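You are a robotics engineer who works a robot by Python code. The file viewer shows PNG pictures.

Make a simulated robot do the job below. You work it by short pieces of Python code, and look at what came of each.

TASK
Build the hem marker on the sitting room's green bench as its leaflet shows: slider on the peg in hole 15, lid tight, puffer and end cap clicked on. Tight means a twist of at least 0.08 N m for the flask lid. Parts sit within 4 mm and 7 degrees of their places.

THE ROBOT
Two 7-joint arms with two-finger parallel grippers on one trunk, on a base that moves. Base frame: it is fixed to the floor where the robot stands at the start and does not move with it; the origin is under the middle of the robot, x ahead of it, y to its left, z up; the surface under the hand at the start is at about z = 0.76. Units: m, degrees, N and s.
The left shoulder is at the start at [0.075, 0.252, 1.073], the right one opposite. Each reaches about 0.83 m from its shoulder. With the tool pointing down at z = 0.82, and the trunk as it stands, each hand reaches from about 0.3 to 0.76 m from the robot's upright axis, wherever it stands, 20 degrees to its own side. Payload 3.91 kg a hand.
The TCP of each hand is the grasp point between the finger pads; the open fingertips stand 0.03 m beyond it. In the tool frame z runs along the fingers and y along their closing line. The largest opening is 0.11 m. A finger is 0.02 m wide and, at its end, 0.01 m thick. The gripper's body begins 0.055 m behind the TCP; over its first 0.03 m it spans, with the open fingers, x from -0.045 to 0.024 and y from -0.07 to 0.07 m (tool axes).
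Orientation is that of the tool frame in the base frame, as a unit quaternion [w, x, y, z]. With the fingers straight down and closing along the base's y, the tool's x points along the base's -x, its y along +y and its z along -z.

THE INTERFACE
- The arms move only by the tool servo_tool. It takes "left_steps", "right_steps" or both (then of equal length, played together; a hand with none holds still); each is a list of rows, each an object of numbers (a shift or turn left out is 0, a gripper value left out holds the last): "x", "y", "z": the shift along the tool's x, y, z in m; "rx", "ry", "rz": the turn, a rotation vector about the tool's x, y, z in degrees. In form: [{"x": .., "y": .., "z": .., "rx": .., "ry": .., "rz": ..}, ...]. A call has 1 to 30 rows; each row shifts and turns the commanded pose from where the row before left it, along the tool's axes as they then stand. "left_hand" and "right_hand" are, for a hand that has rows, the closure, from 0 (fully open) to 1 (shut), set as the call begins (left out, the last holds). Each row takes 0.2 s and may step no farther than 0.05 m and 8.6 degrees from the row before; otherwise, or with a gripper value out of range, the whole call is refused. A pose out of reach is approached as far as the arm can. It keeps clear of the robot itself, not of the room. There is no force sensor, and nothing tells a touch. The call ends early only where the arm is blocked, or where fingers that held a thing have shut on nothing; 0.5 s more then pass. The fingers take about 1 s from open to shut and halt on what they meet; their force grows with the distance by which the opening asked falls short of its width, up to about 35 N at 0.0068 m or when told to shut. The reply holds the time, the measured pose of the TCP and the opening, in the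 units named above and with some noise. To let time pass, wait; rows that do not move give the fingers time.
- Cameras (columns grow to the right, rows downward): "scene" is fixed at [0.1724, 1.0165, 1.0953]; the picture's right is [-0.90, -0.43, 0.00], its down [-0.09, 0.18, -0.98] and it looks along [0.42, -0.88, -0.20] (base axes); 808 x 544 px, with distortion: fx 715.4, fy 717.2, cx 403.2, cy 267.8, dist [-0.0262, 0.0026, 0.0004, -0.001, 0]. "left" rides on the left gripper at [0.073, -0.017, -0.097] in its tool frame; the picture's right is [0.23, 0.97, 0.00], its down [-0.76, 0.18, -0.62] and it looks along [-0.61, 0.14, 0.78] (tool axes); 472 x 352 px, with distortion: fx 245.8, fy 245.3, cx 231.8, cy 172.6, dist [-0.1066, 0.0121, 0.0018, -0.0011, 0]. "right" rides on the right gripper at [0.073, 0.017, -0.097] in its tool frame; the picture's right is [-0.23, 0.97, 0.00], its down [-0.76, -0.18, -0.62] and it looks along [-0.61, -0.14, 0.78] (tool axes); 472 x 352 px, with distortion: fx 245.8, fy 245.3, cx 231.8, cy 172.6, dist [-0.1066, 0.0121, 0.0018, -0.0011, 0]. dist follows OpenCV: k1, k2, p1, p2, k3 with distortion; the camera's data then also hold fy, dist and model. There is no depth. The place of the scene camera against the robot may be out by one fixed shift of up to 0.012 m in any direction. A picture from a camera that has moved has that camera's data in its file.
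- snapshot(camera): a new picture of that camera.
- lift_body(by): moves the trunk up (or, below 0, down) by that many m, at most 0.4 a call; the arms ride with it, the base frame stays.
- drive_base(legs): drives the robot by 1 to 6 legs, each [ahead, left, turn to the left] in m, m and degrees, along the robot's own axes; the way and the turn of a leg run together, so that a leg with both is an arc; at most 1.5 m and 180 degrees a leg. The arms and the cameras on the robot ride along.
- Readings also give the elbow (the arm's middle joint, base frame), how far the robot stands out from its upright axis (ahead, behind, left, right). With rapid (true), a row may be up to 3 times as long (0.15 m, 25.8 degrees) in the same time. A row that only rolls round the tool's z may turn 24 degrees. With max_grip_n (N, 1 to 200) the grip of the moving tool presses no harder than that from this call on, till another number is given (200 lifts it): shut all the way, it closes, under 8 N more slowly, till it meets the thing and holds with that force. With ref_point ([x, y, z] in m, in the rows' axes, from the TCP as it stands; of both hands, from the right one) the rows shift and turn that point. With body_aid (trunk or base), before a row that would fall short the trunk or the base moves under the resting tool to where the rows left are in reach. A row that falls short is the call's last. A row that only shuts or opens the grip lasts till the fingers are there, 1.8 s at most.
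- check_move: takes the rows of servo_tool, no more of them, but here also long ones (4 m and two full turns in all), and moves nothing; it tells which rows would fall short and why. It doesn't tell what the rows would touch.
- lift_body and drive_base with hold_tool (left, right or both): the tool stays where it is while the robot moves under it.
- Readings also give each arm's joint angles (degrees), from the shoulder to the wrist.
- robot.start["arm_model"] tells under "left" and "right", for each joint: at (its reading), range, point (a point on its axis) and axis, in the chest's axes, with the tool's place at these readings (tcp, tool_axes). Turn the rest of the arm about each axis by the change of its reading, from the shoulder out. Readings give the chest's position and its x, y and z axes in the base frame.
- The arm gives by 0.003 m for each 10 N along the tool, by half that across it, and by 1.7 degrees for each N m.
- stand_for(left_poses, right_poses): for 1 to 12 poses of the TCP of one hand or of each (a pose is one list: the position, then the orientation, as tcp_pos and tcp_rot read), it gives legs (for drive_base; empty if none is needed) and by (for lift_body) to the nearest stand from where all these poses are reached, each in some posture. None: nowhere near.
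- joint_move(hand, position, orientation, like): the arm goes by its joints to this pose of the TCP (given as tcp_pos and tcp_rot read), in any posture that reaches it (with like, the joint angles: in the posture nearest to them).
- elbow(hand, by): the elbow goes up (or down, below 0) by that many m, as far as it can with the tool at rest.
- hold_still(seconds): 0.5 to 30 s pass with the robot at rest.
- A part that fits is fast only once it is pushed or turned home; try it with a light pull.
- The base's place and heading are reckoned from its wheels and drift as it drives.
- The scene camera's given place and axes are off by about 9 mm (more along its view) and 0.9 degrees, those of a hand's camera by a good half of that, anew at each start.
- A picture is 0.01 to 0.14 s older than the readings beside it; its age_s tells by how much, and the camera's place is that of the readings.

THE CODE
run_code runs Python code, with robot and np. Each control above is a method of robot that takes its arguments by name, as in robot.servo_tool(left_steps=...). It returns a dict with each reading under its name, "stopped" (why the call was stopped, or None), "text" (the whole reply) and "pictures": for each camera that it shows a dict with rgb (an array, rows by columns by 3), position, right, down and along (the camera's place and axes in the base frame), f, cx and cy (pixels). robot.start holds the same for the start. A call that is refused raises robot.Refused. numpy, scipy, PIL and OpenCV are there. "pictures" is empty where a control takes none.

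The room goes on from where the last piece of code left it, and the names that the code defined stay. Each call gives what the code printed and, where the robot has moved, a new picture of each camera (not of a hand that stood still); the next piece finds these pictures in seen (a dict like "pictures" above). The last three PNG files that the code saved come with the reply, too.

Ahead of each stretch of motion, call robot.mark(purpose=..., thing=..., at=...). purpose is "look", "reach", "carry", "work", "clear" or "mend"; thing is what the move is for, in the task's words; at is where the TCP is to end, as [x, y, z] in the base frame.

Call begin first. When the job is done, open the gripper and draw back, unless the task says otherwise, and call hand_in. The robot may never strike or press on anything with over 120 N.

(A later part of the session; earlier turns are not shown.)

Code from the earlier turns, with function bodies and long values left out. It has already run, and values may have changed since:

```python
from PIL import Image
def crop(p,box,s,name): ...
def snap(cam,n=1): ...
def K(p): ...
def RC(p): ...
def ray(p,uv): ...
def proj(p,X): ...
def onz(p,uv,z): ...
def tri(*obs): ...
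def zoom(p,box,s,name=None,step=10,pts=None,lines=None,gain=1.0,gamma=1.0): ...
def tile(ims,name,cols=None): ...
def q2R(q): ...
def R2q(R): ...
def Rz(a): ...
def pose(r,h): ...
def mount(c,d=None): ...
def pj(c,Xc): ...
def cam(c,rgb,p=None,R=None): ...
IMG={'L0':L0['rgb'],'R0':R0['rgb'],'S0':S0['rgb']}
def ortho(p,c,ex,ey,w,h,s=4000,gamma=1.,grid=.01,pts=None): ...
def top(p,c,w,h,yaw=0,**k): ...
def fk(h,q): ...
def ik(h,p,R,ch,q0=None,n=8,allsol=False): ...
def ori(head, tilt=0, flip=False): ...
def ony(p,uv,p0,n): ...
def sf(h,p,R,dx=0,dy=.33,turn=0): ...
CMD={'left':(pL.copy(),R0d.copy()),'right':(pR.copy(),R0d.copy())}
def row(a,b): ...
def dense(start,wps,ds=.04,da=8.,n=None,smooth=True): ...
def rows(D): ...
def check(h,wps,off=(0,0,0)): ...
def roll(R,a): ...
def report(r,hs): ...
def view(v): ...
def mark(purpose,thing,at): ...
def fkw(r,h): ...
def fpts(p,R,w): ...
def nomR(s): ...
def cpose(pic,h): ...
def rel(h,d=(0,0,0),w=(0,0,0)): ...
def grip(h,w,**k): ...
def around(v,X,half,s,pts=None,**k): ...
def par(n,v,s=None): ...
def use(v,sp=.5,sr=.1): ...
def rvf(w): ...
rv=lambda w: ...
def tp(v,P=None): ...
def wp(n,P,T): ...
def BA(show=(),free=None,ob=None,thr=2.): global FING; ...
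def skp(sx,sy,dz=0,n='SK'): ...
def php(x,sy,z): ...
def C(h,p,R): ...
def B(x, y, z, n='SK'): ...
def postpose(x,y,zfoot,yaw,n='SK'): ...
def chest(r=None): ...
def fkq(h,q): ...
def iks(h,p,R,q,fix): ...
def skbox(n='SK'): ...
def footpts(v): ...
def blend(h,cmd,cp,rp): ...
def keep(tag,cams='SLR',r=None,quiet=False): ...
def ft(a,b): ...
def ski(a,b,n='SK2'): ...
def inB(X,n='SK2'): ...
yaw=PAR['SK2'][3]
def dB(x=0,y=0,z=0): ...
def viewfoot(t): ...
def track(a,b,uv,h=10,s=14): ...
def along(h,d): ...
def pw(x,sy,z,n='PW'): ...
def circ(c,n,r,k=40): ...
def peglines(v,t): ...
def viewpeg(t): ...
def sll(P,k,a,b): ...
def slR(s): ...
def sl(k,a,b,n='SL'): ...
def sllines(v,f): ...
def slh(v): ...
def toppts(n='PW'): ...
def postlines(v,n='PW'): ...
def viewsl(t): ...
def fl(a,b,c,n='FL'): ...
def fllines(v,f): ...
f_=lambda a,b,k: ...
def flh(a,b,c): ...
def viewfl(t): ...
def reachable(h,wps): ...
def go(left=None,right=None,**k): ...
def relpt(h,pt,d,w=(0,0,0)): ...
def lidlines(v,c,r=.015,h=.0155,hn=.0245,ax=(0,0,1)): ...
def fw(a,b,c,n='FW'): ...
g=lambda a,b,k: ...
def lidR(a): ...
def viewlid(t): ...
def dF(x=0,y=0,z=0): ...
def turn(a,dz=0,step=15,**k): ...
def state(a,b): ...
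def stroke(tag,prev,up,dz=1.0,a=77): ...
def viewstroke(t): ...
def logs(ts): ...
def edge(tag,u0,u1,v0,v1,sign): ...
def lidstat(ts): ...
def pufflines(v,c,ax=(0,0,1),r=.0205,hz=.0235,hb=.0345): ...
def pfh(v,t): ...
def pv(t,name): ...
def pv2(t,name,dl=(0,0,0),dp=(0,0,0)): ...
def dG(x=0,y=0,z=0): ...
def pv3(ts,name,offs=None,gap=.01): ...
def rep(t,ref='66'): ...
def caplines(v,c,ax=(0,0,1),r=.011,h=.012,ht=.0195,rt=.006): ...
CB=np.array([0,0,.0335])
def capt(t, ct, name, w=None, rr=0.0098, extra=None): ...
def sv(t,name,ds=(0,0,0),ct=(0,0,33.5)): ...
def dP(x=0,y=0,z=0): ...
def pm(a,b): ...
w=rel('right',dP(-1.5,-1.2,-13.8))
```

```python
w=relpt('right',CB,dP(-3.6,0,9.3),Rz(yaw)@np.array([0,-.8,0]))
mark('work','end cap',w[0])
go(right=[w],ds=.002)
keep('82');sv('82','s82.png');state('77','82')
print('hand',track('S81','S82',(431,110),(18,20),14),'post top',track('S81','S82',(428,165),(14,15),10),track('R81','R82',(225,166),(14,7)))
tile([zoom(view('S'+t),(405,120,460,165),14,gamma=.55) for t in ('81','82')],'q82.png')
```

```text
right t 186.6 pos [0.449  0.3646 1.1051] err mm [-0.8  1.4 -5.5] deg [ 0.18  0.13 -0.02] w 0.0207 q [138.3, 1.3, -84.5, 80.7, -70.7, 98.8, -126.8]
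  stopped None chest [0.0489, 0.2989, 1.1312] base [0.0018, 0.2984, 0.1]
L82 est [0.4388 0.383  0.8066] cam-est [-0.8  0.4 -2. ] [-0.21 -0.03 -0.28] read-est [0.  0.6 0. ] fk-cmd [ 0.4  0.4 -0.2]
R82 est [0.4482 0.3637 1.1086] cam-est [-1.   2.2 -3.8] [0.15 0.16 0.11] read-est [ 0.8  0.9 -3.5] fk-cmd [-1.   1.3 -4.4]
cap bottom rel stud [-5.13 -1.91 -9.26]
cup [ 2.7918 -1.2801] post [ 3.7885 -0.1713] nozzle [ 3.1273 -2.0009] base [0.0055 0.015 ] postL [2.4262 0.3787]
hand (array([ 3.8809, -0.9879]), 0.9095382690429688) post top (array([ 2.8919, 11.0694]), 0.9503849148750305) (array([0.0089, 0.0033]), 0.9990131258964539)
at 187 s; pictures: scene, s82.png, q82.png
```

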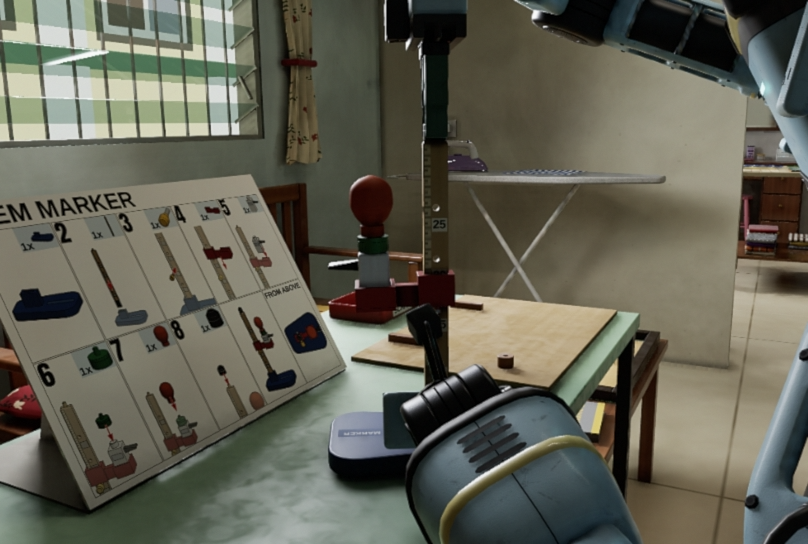

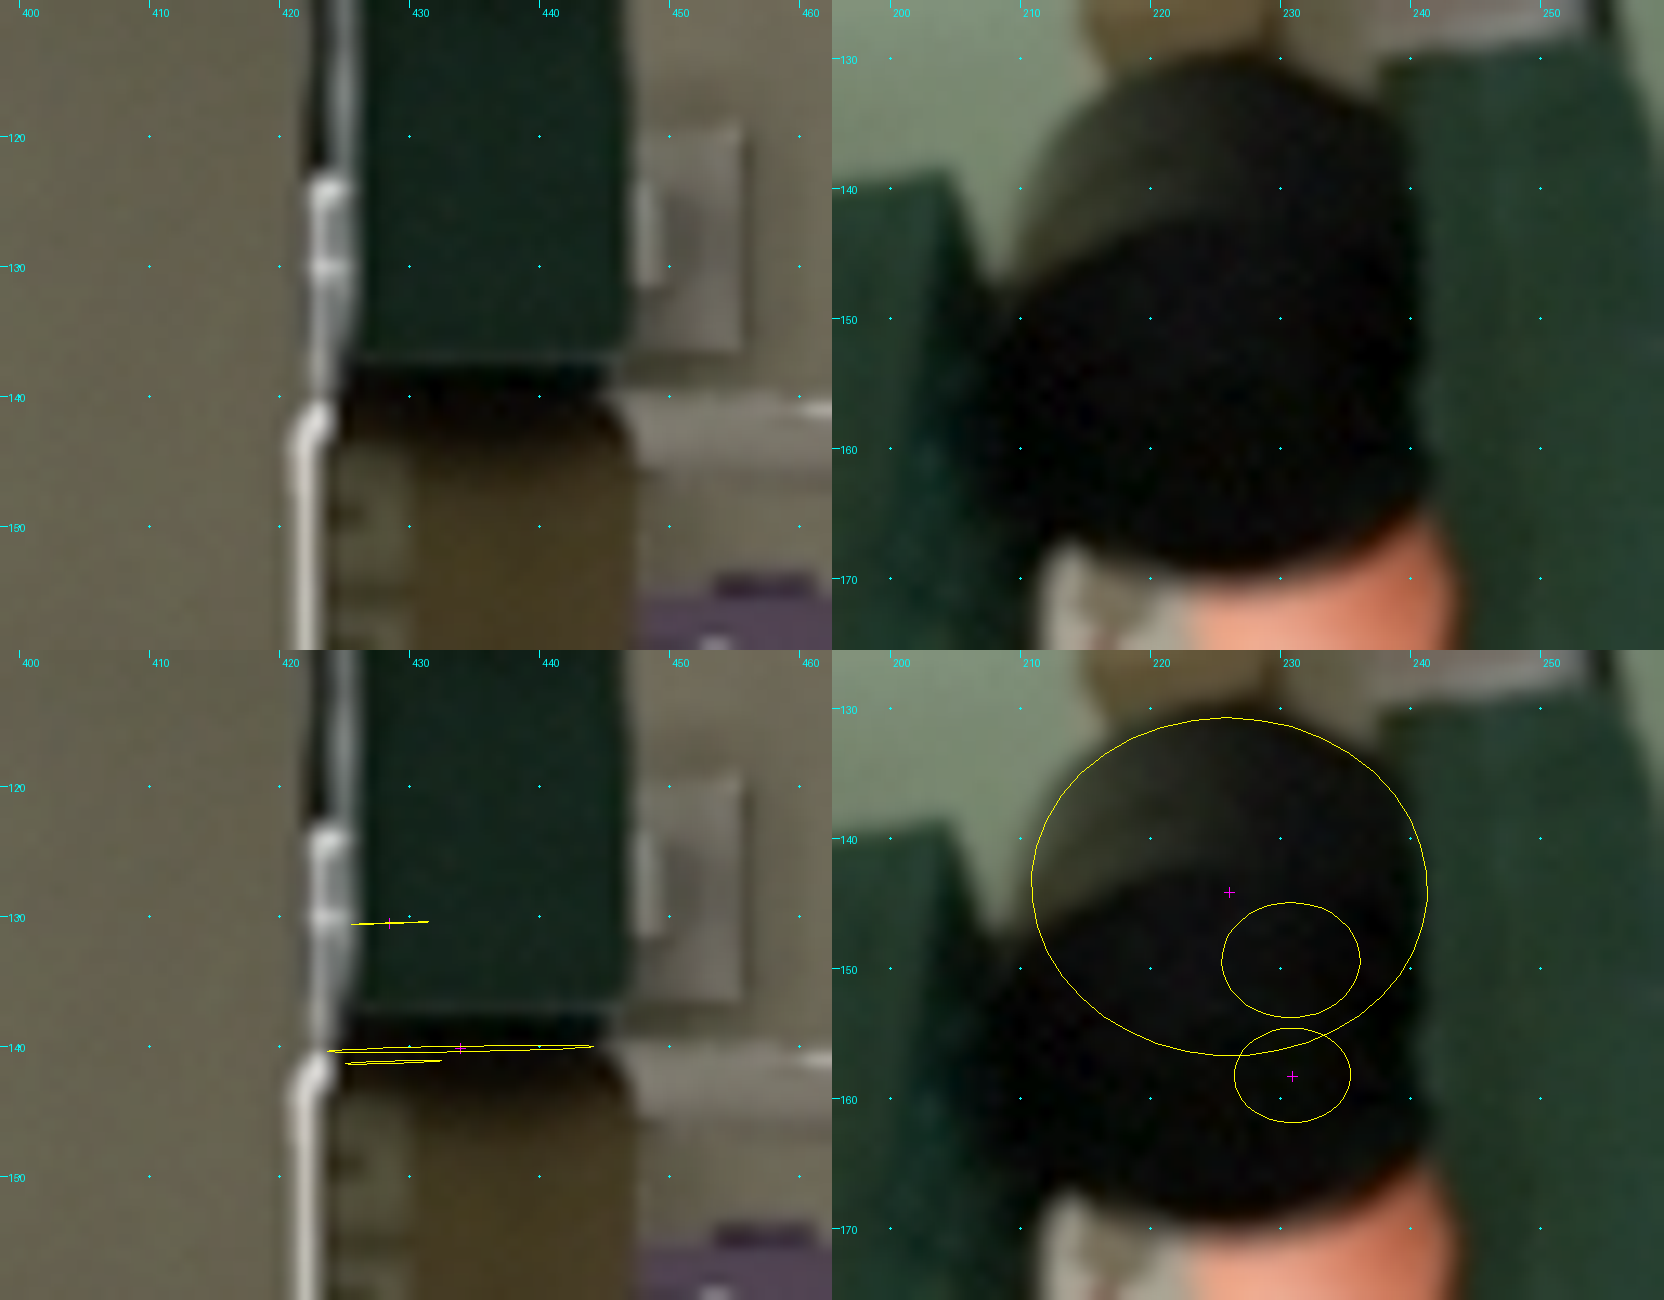

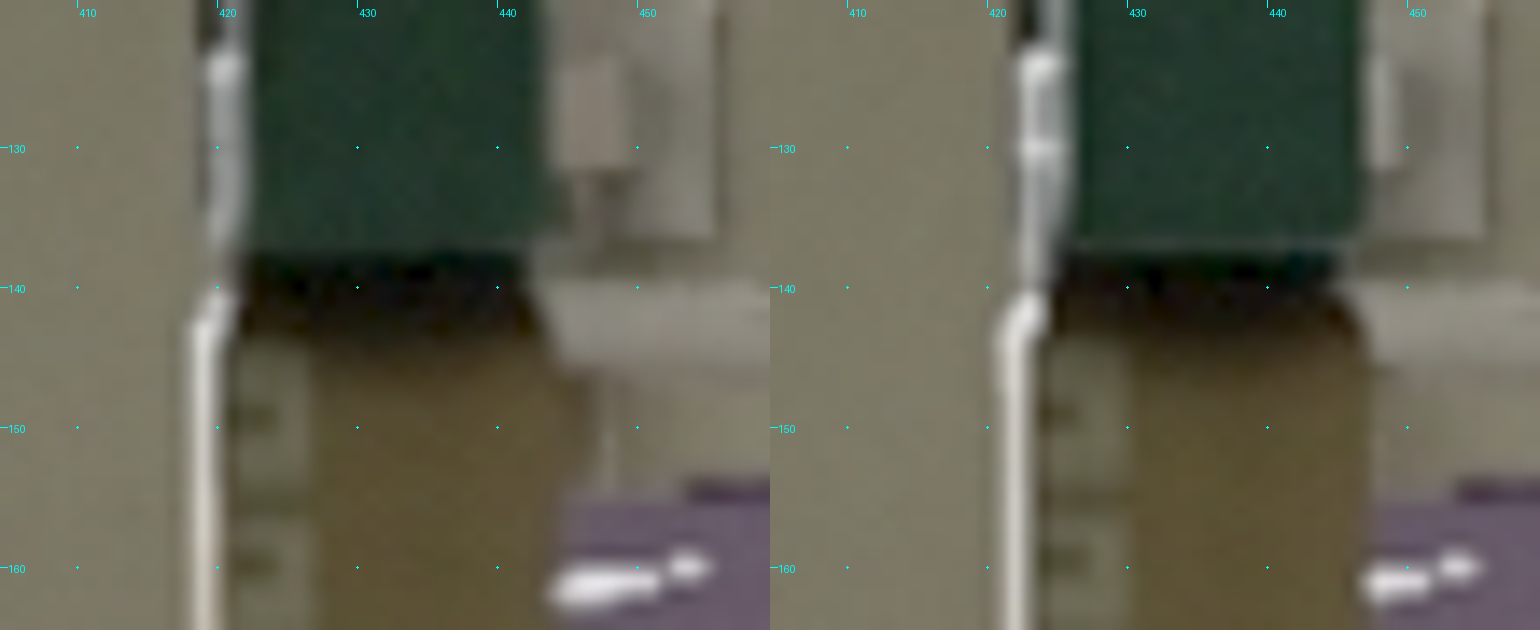

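```python
w=rel('right',dP(0,0,-3.0))
mark('clear','end cap',w[0])
go(right=[w],ds=.002)
keep('83','SLR');state('82','83')
grip('right',.05)
keep('84');state('83','84');state('77','84')
tile([zoom(view('S'+t),(320,100,470,330),4,gamma=.7) for t in ('83','84')]+[zoom(view('R84'),(160,20,310,250),4,gamma=.7)],'q84.png')
```

```text
right t 187.2 pos [0.4481 0.3651 1.1053] err mm [-1.7  2.  -2.3] deg [ 0.12 -0.12 -0.02] w 0.0207 q [138.3, 1.2, -84.5, 80.9, -70.8, 98.8, -126.6]
  stopped None chest [0.0487, 0.2989, 1.1314] base [0.0019, 0.2983, 0.1]
L83 est [0.4388 0.383  0.8066] cam-est [-0.8  0.4 -1.9] [-0.21 -0.03 -0.28] read-est [0.  0.6 0. ] fk-cmd [-0.1 -0.   0. ]
R83 est [0.4482 0.3636 1.1056] cam-est [-1.   1.9  0.7] [ 0.11 -0.05  0.09] read-est [-0.1  1.5 -0.3] fk-cmd [-2.2  1.9 -1.6]
cup [ 0.155  -0.0265] post [0.4017 0.1973] nozzle [-0.04   -0.0171] base [0.0054 0.0074] postL [0.0664 0.3637]
right t 188.0 pos [0.4477 0.3634 1.1045] err mm [-2.1  0.3 -3.1] deg [ 0.12 -0.12 -0.02] w 0.0498 q [138.1, 1.4, -84.6, 81.2, -70.9, 98.7, -126.5]
  stopped None chest [0.0488, 0.2989, 1.1313] base [0.0019, 0.2984, 0.1]
L84 est [0.4388 0.383  0.8066] cam-est [-0.8  0.4 -1.9] [-0.21 -0.03 -0.28] read-est [0.  0.6 0. ] fk-cmd [0.5 0.4 0.3]
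R84 est [0.4482 0.3636 1.1056] cam-est [-0.7  1.9 -2.2] [ 0.11 -0.04  0.21] read-est [-0.5 -0.2 -1.1] fk-cmd [-2.   0.8 -3.8]
cup [-2.9192  0.921 ] post [-4.0668 -0.0642] nozzle [-2.9703  2.0367] base [0.0026 0.0067] postL [-2.4777 -1.0641]
cup [ 0.0119 -0.1034] post [-0.0484 -0.0705] nozzle [-0.0107 -0.0356] base [0.006  0.0127] postL [-0.0835 -0.2621]
at 188 s; pictures: scene, right, q84.png
```

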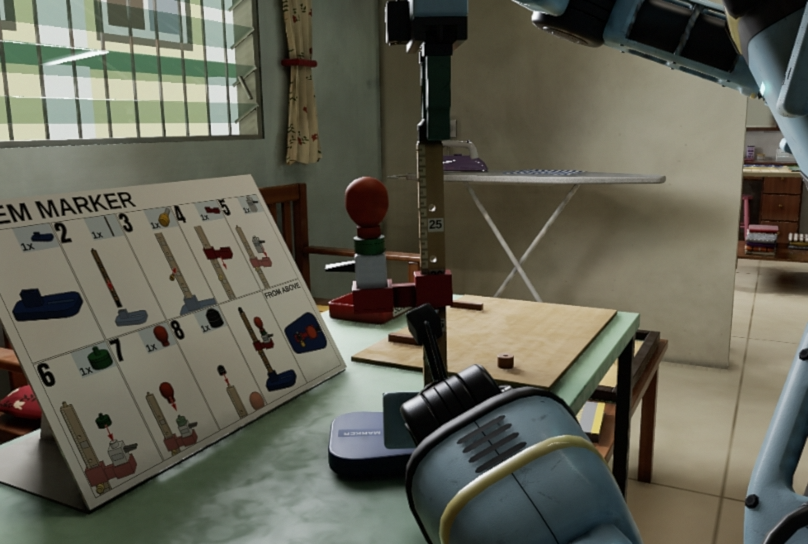

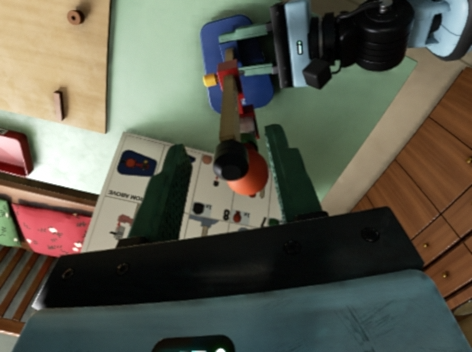

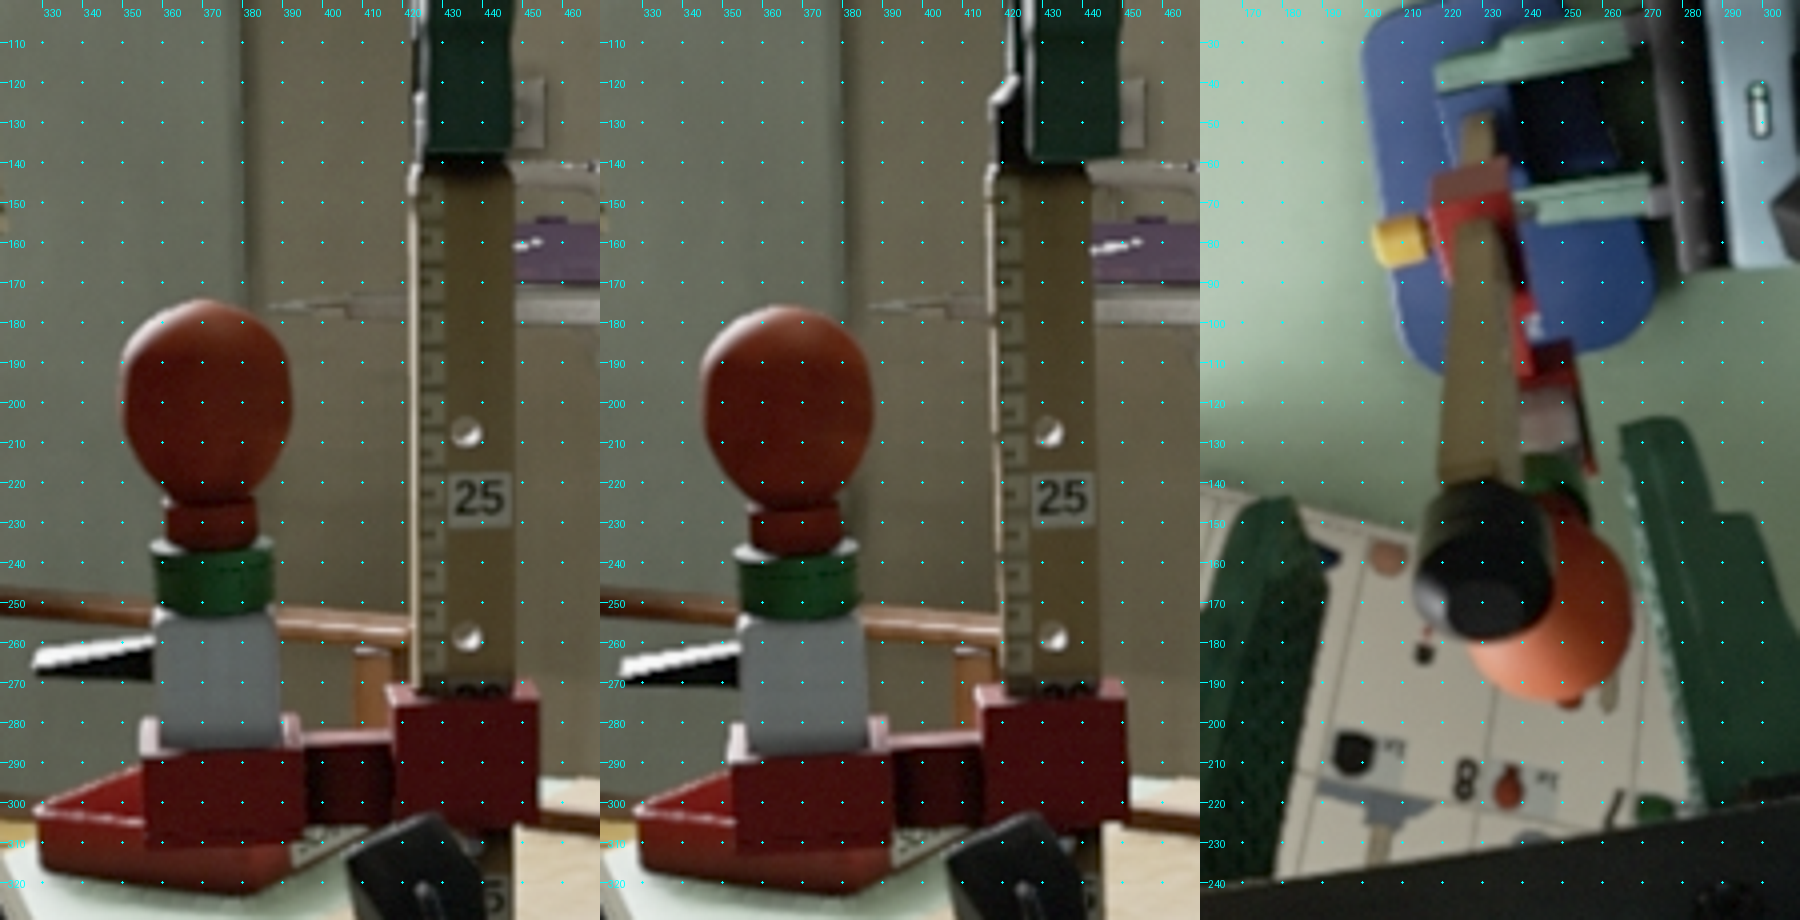

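```python
pr,Rr=CMD['right'];pl,Rl=CMD['left']
wr1=[(pr+[0,0,.036],Rr)];wr2=[(pr+[0,-.05,.044],Rr),(pr+[-.01,-.17,.03],Rr)]
wl=[(pl-Rl[:,2]*.06,Rl),(pl-Rl[:,2]*.11+[0,0,.01],Rl)]
print(reachable('right',wr1+wr2),reachable('left',wl))
assert reachable('right',wr1+wr2)[0] and reachable('left',wl)[0]
mark('clear','hem marker',wr2[-1][0])
go(left=[CMD['left']],right=wr1,lw=.06,ds=.012)
go(left=wl,right=wr2,ds=.025)
keep('85');state('84','85')
Image.fromarray(IMG['S85']).resize((1616,1088),Image.BICUBIC).save('f85s.png')
tile([zoom(view('S85'),(315,105,475,305),5,gamma=.7,step=50),zoom(view('S85'),(315,290,475,490),5,gamma=.7,step=50)],'f85z.png')
tile([Image.fromarray(IMG[k]).resize((944,704),Image.BICUBIC) for k in ('L85','R85')],'f85h.png')
```

```text
(True, 'every row is in reach') (True, 'every row is in reach')
left t 189.0 pos [0.4393 0.3838 0.8069] err mm [0.3 1.  0.3] deg [-0.14 -0.1  -0.4 ] w 0.0602 q [40.1, 43.1, -43.3, 118.0, -115.6, 26.1, -27.0]
right t 189.0 pos [0.4465 0.3638 1.1404] err mm [-3.3  0.7 -3.2] deg [-0.01 -0.04  0.23] w 0.0498 q [141.8, 0.5, -83.3, 77.1, -68.0, 101.5, -128.5]
  stopped None chest [0.0488, 0.2989, 1.131] base [0.0019, 0.2984, 0.1]
left t 190.9 pos [0.3895 0.4736 0.8543] err mm [0.4 0.2 0.1] deg [-0.08 -0.05 -0.21] w 0.0602 q [31.7, 67.8, -37.3, 130.7, -91.2, 15.1, -39.8]
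right t 190.9 pos [0.4392 0.1948 1.1343] err mm [-0.6  1.7 -3.3] deg [ 0.12 -0.12  0.23] w 0.0498 q [142.3, 29.4, -84.7, 102.5, -65.2, 101.6, -132.1]
  stopped None chest [0.0487, 0.2989, 1.1317] base [0.0018, 0.2983, 0.1]
L85 est [0.3889 0.4736 0.8542] cam-est [0.7 0.1 0.6] [-0.1  -0.08 -0.22] read-est [0.6 0.  0.1] fk-cmd [ 0.6 -0.2  1.2]
R85 est [0.4382 0.1936 1.1356] cam-est [-1.   0.2 -3.3] [ 0.21 -0.03  0.22] read-est [ 1.   1.2 -1.3] fk-cmd [-1.3  0.7 -3.6]
cup [-0.0141 -0.0055] post [-0.0039  0.0094] nozzle [ 0.0069 -0.0008] base [0.0077 0.0077] postL [  0.6449 -11.5954]
at 191 s; pictures: scene, right, left, f85s.png, f85z.png, f85h.png
```

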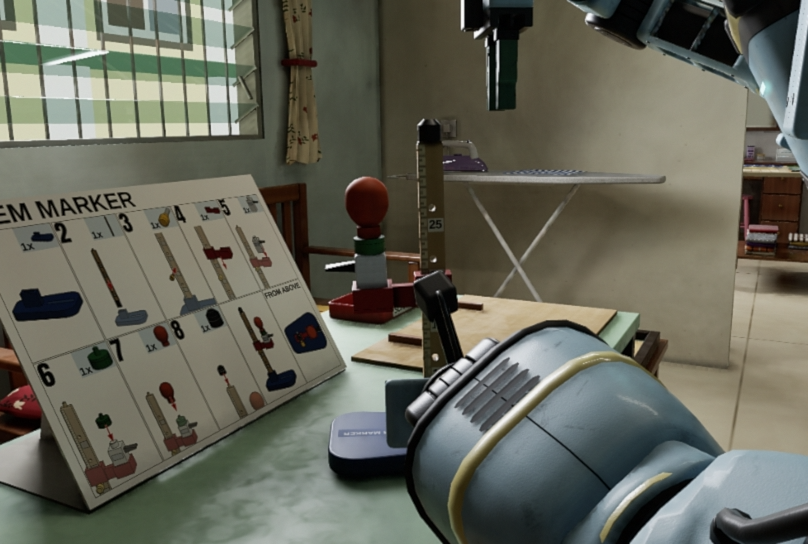

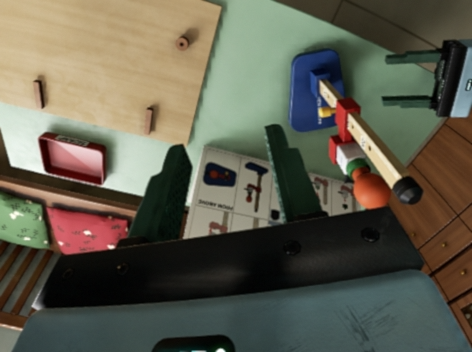

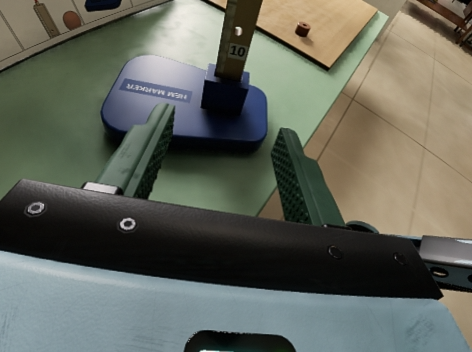

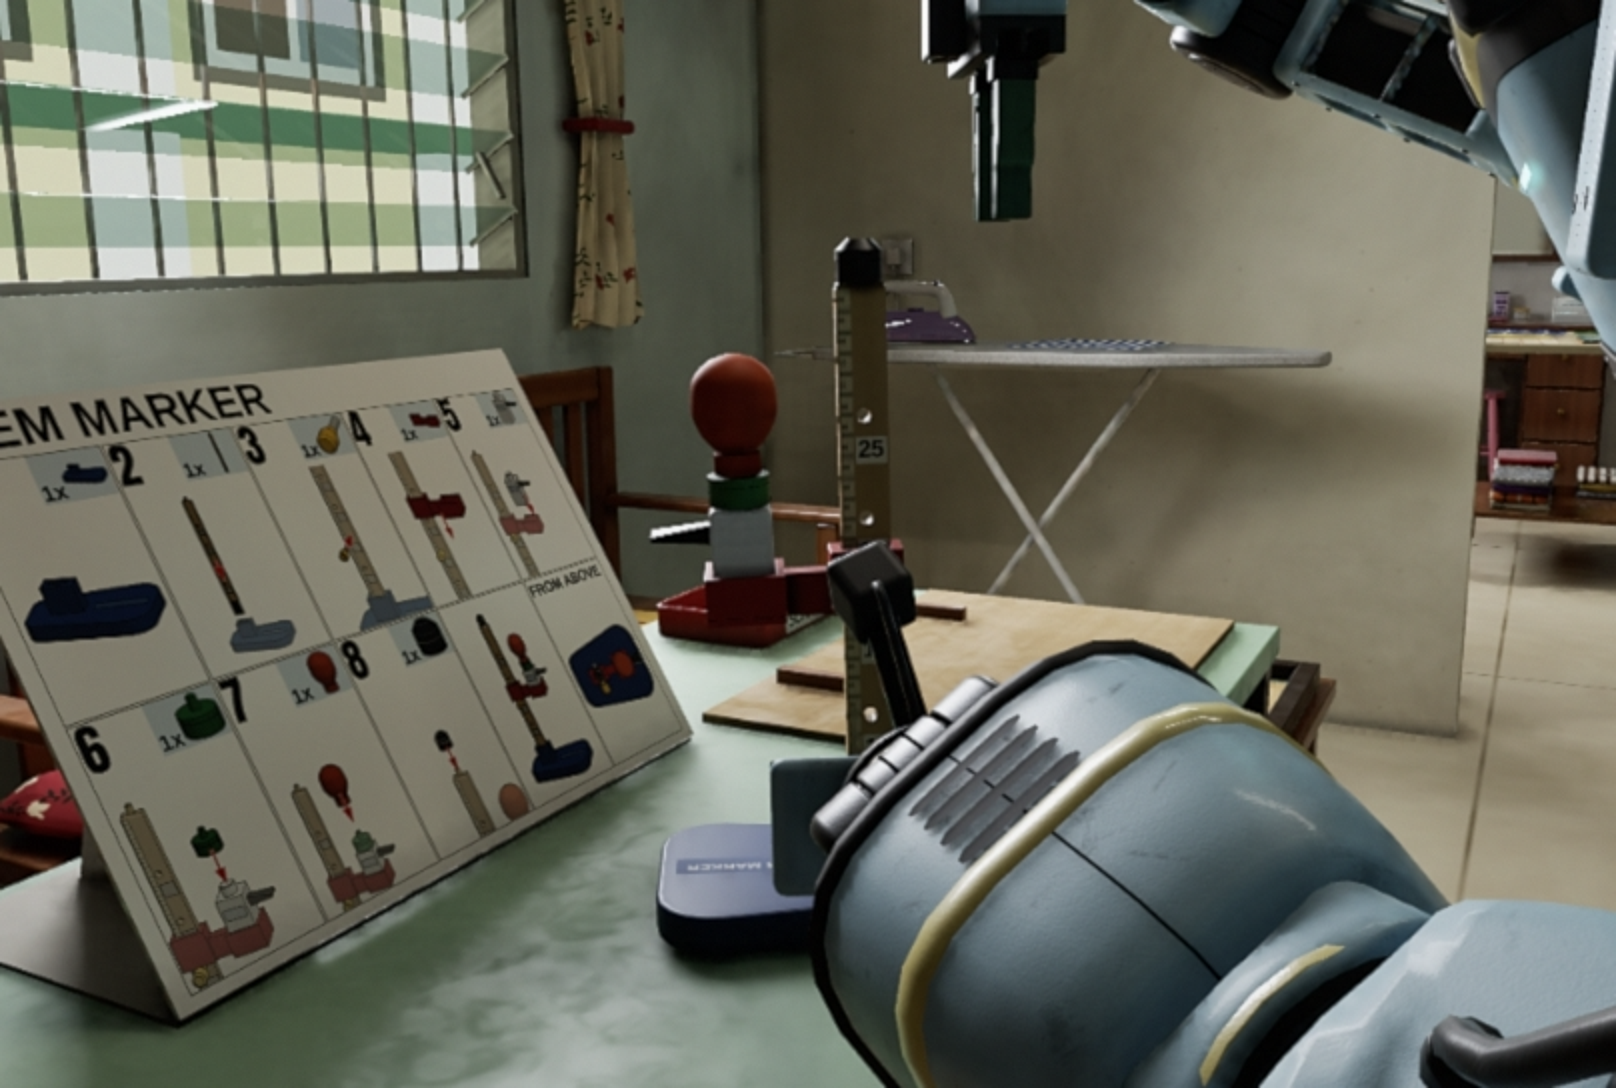

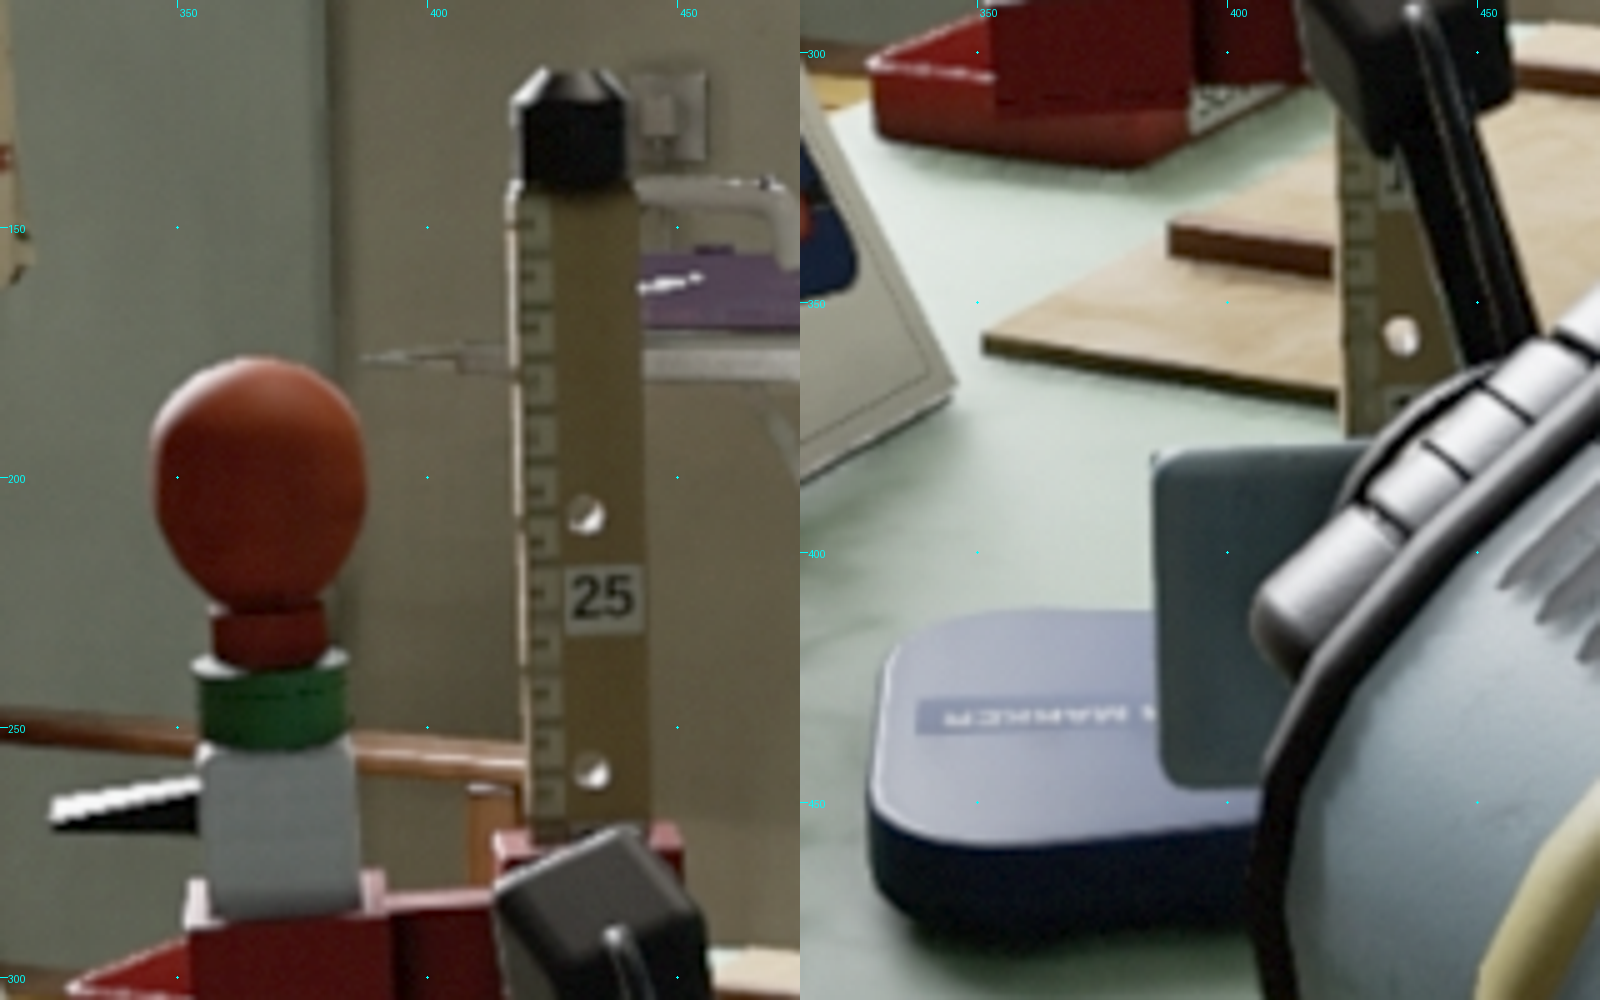

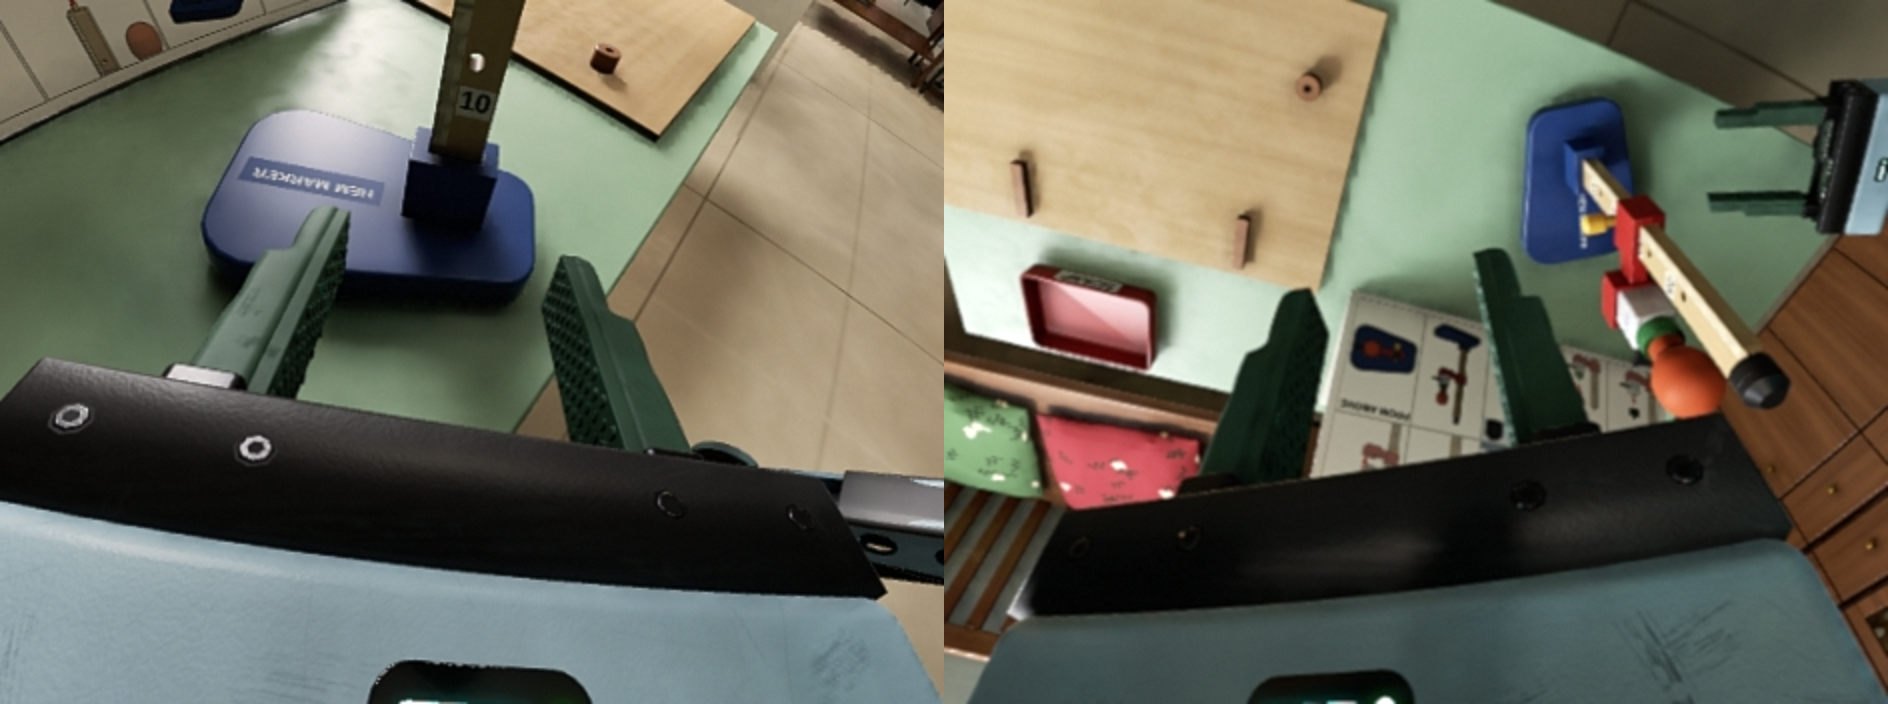

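Request:
hand_in()

```text
Handed in.
```

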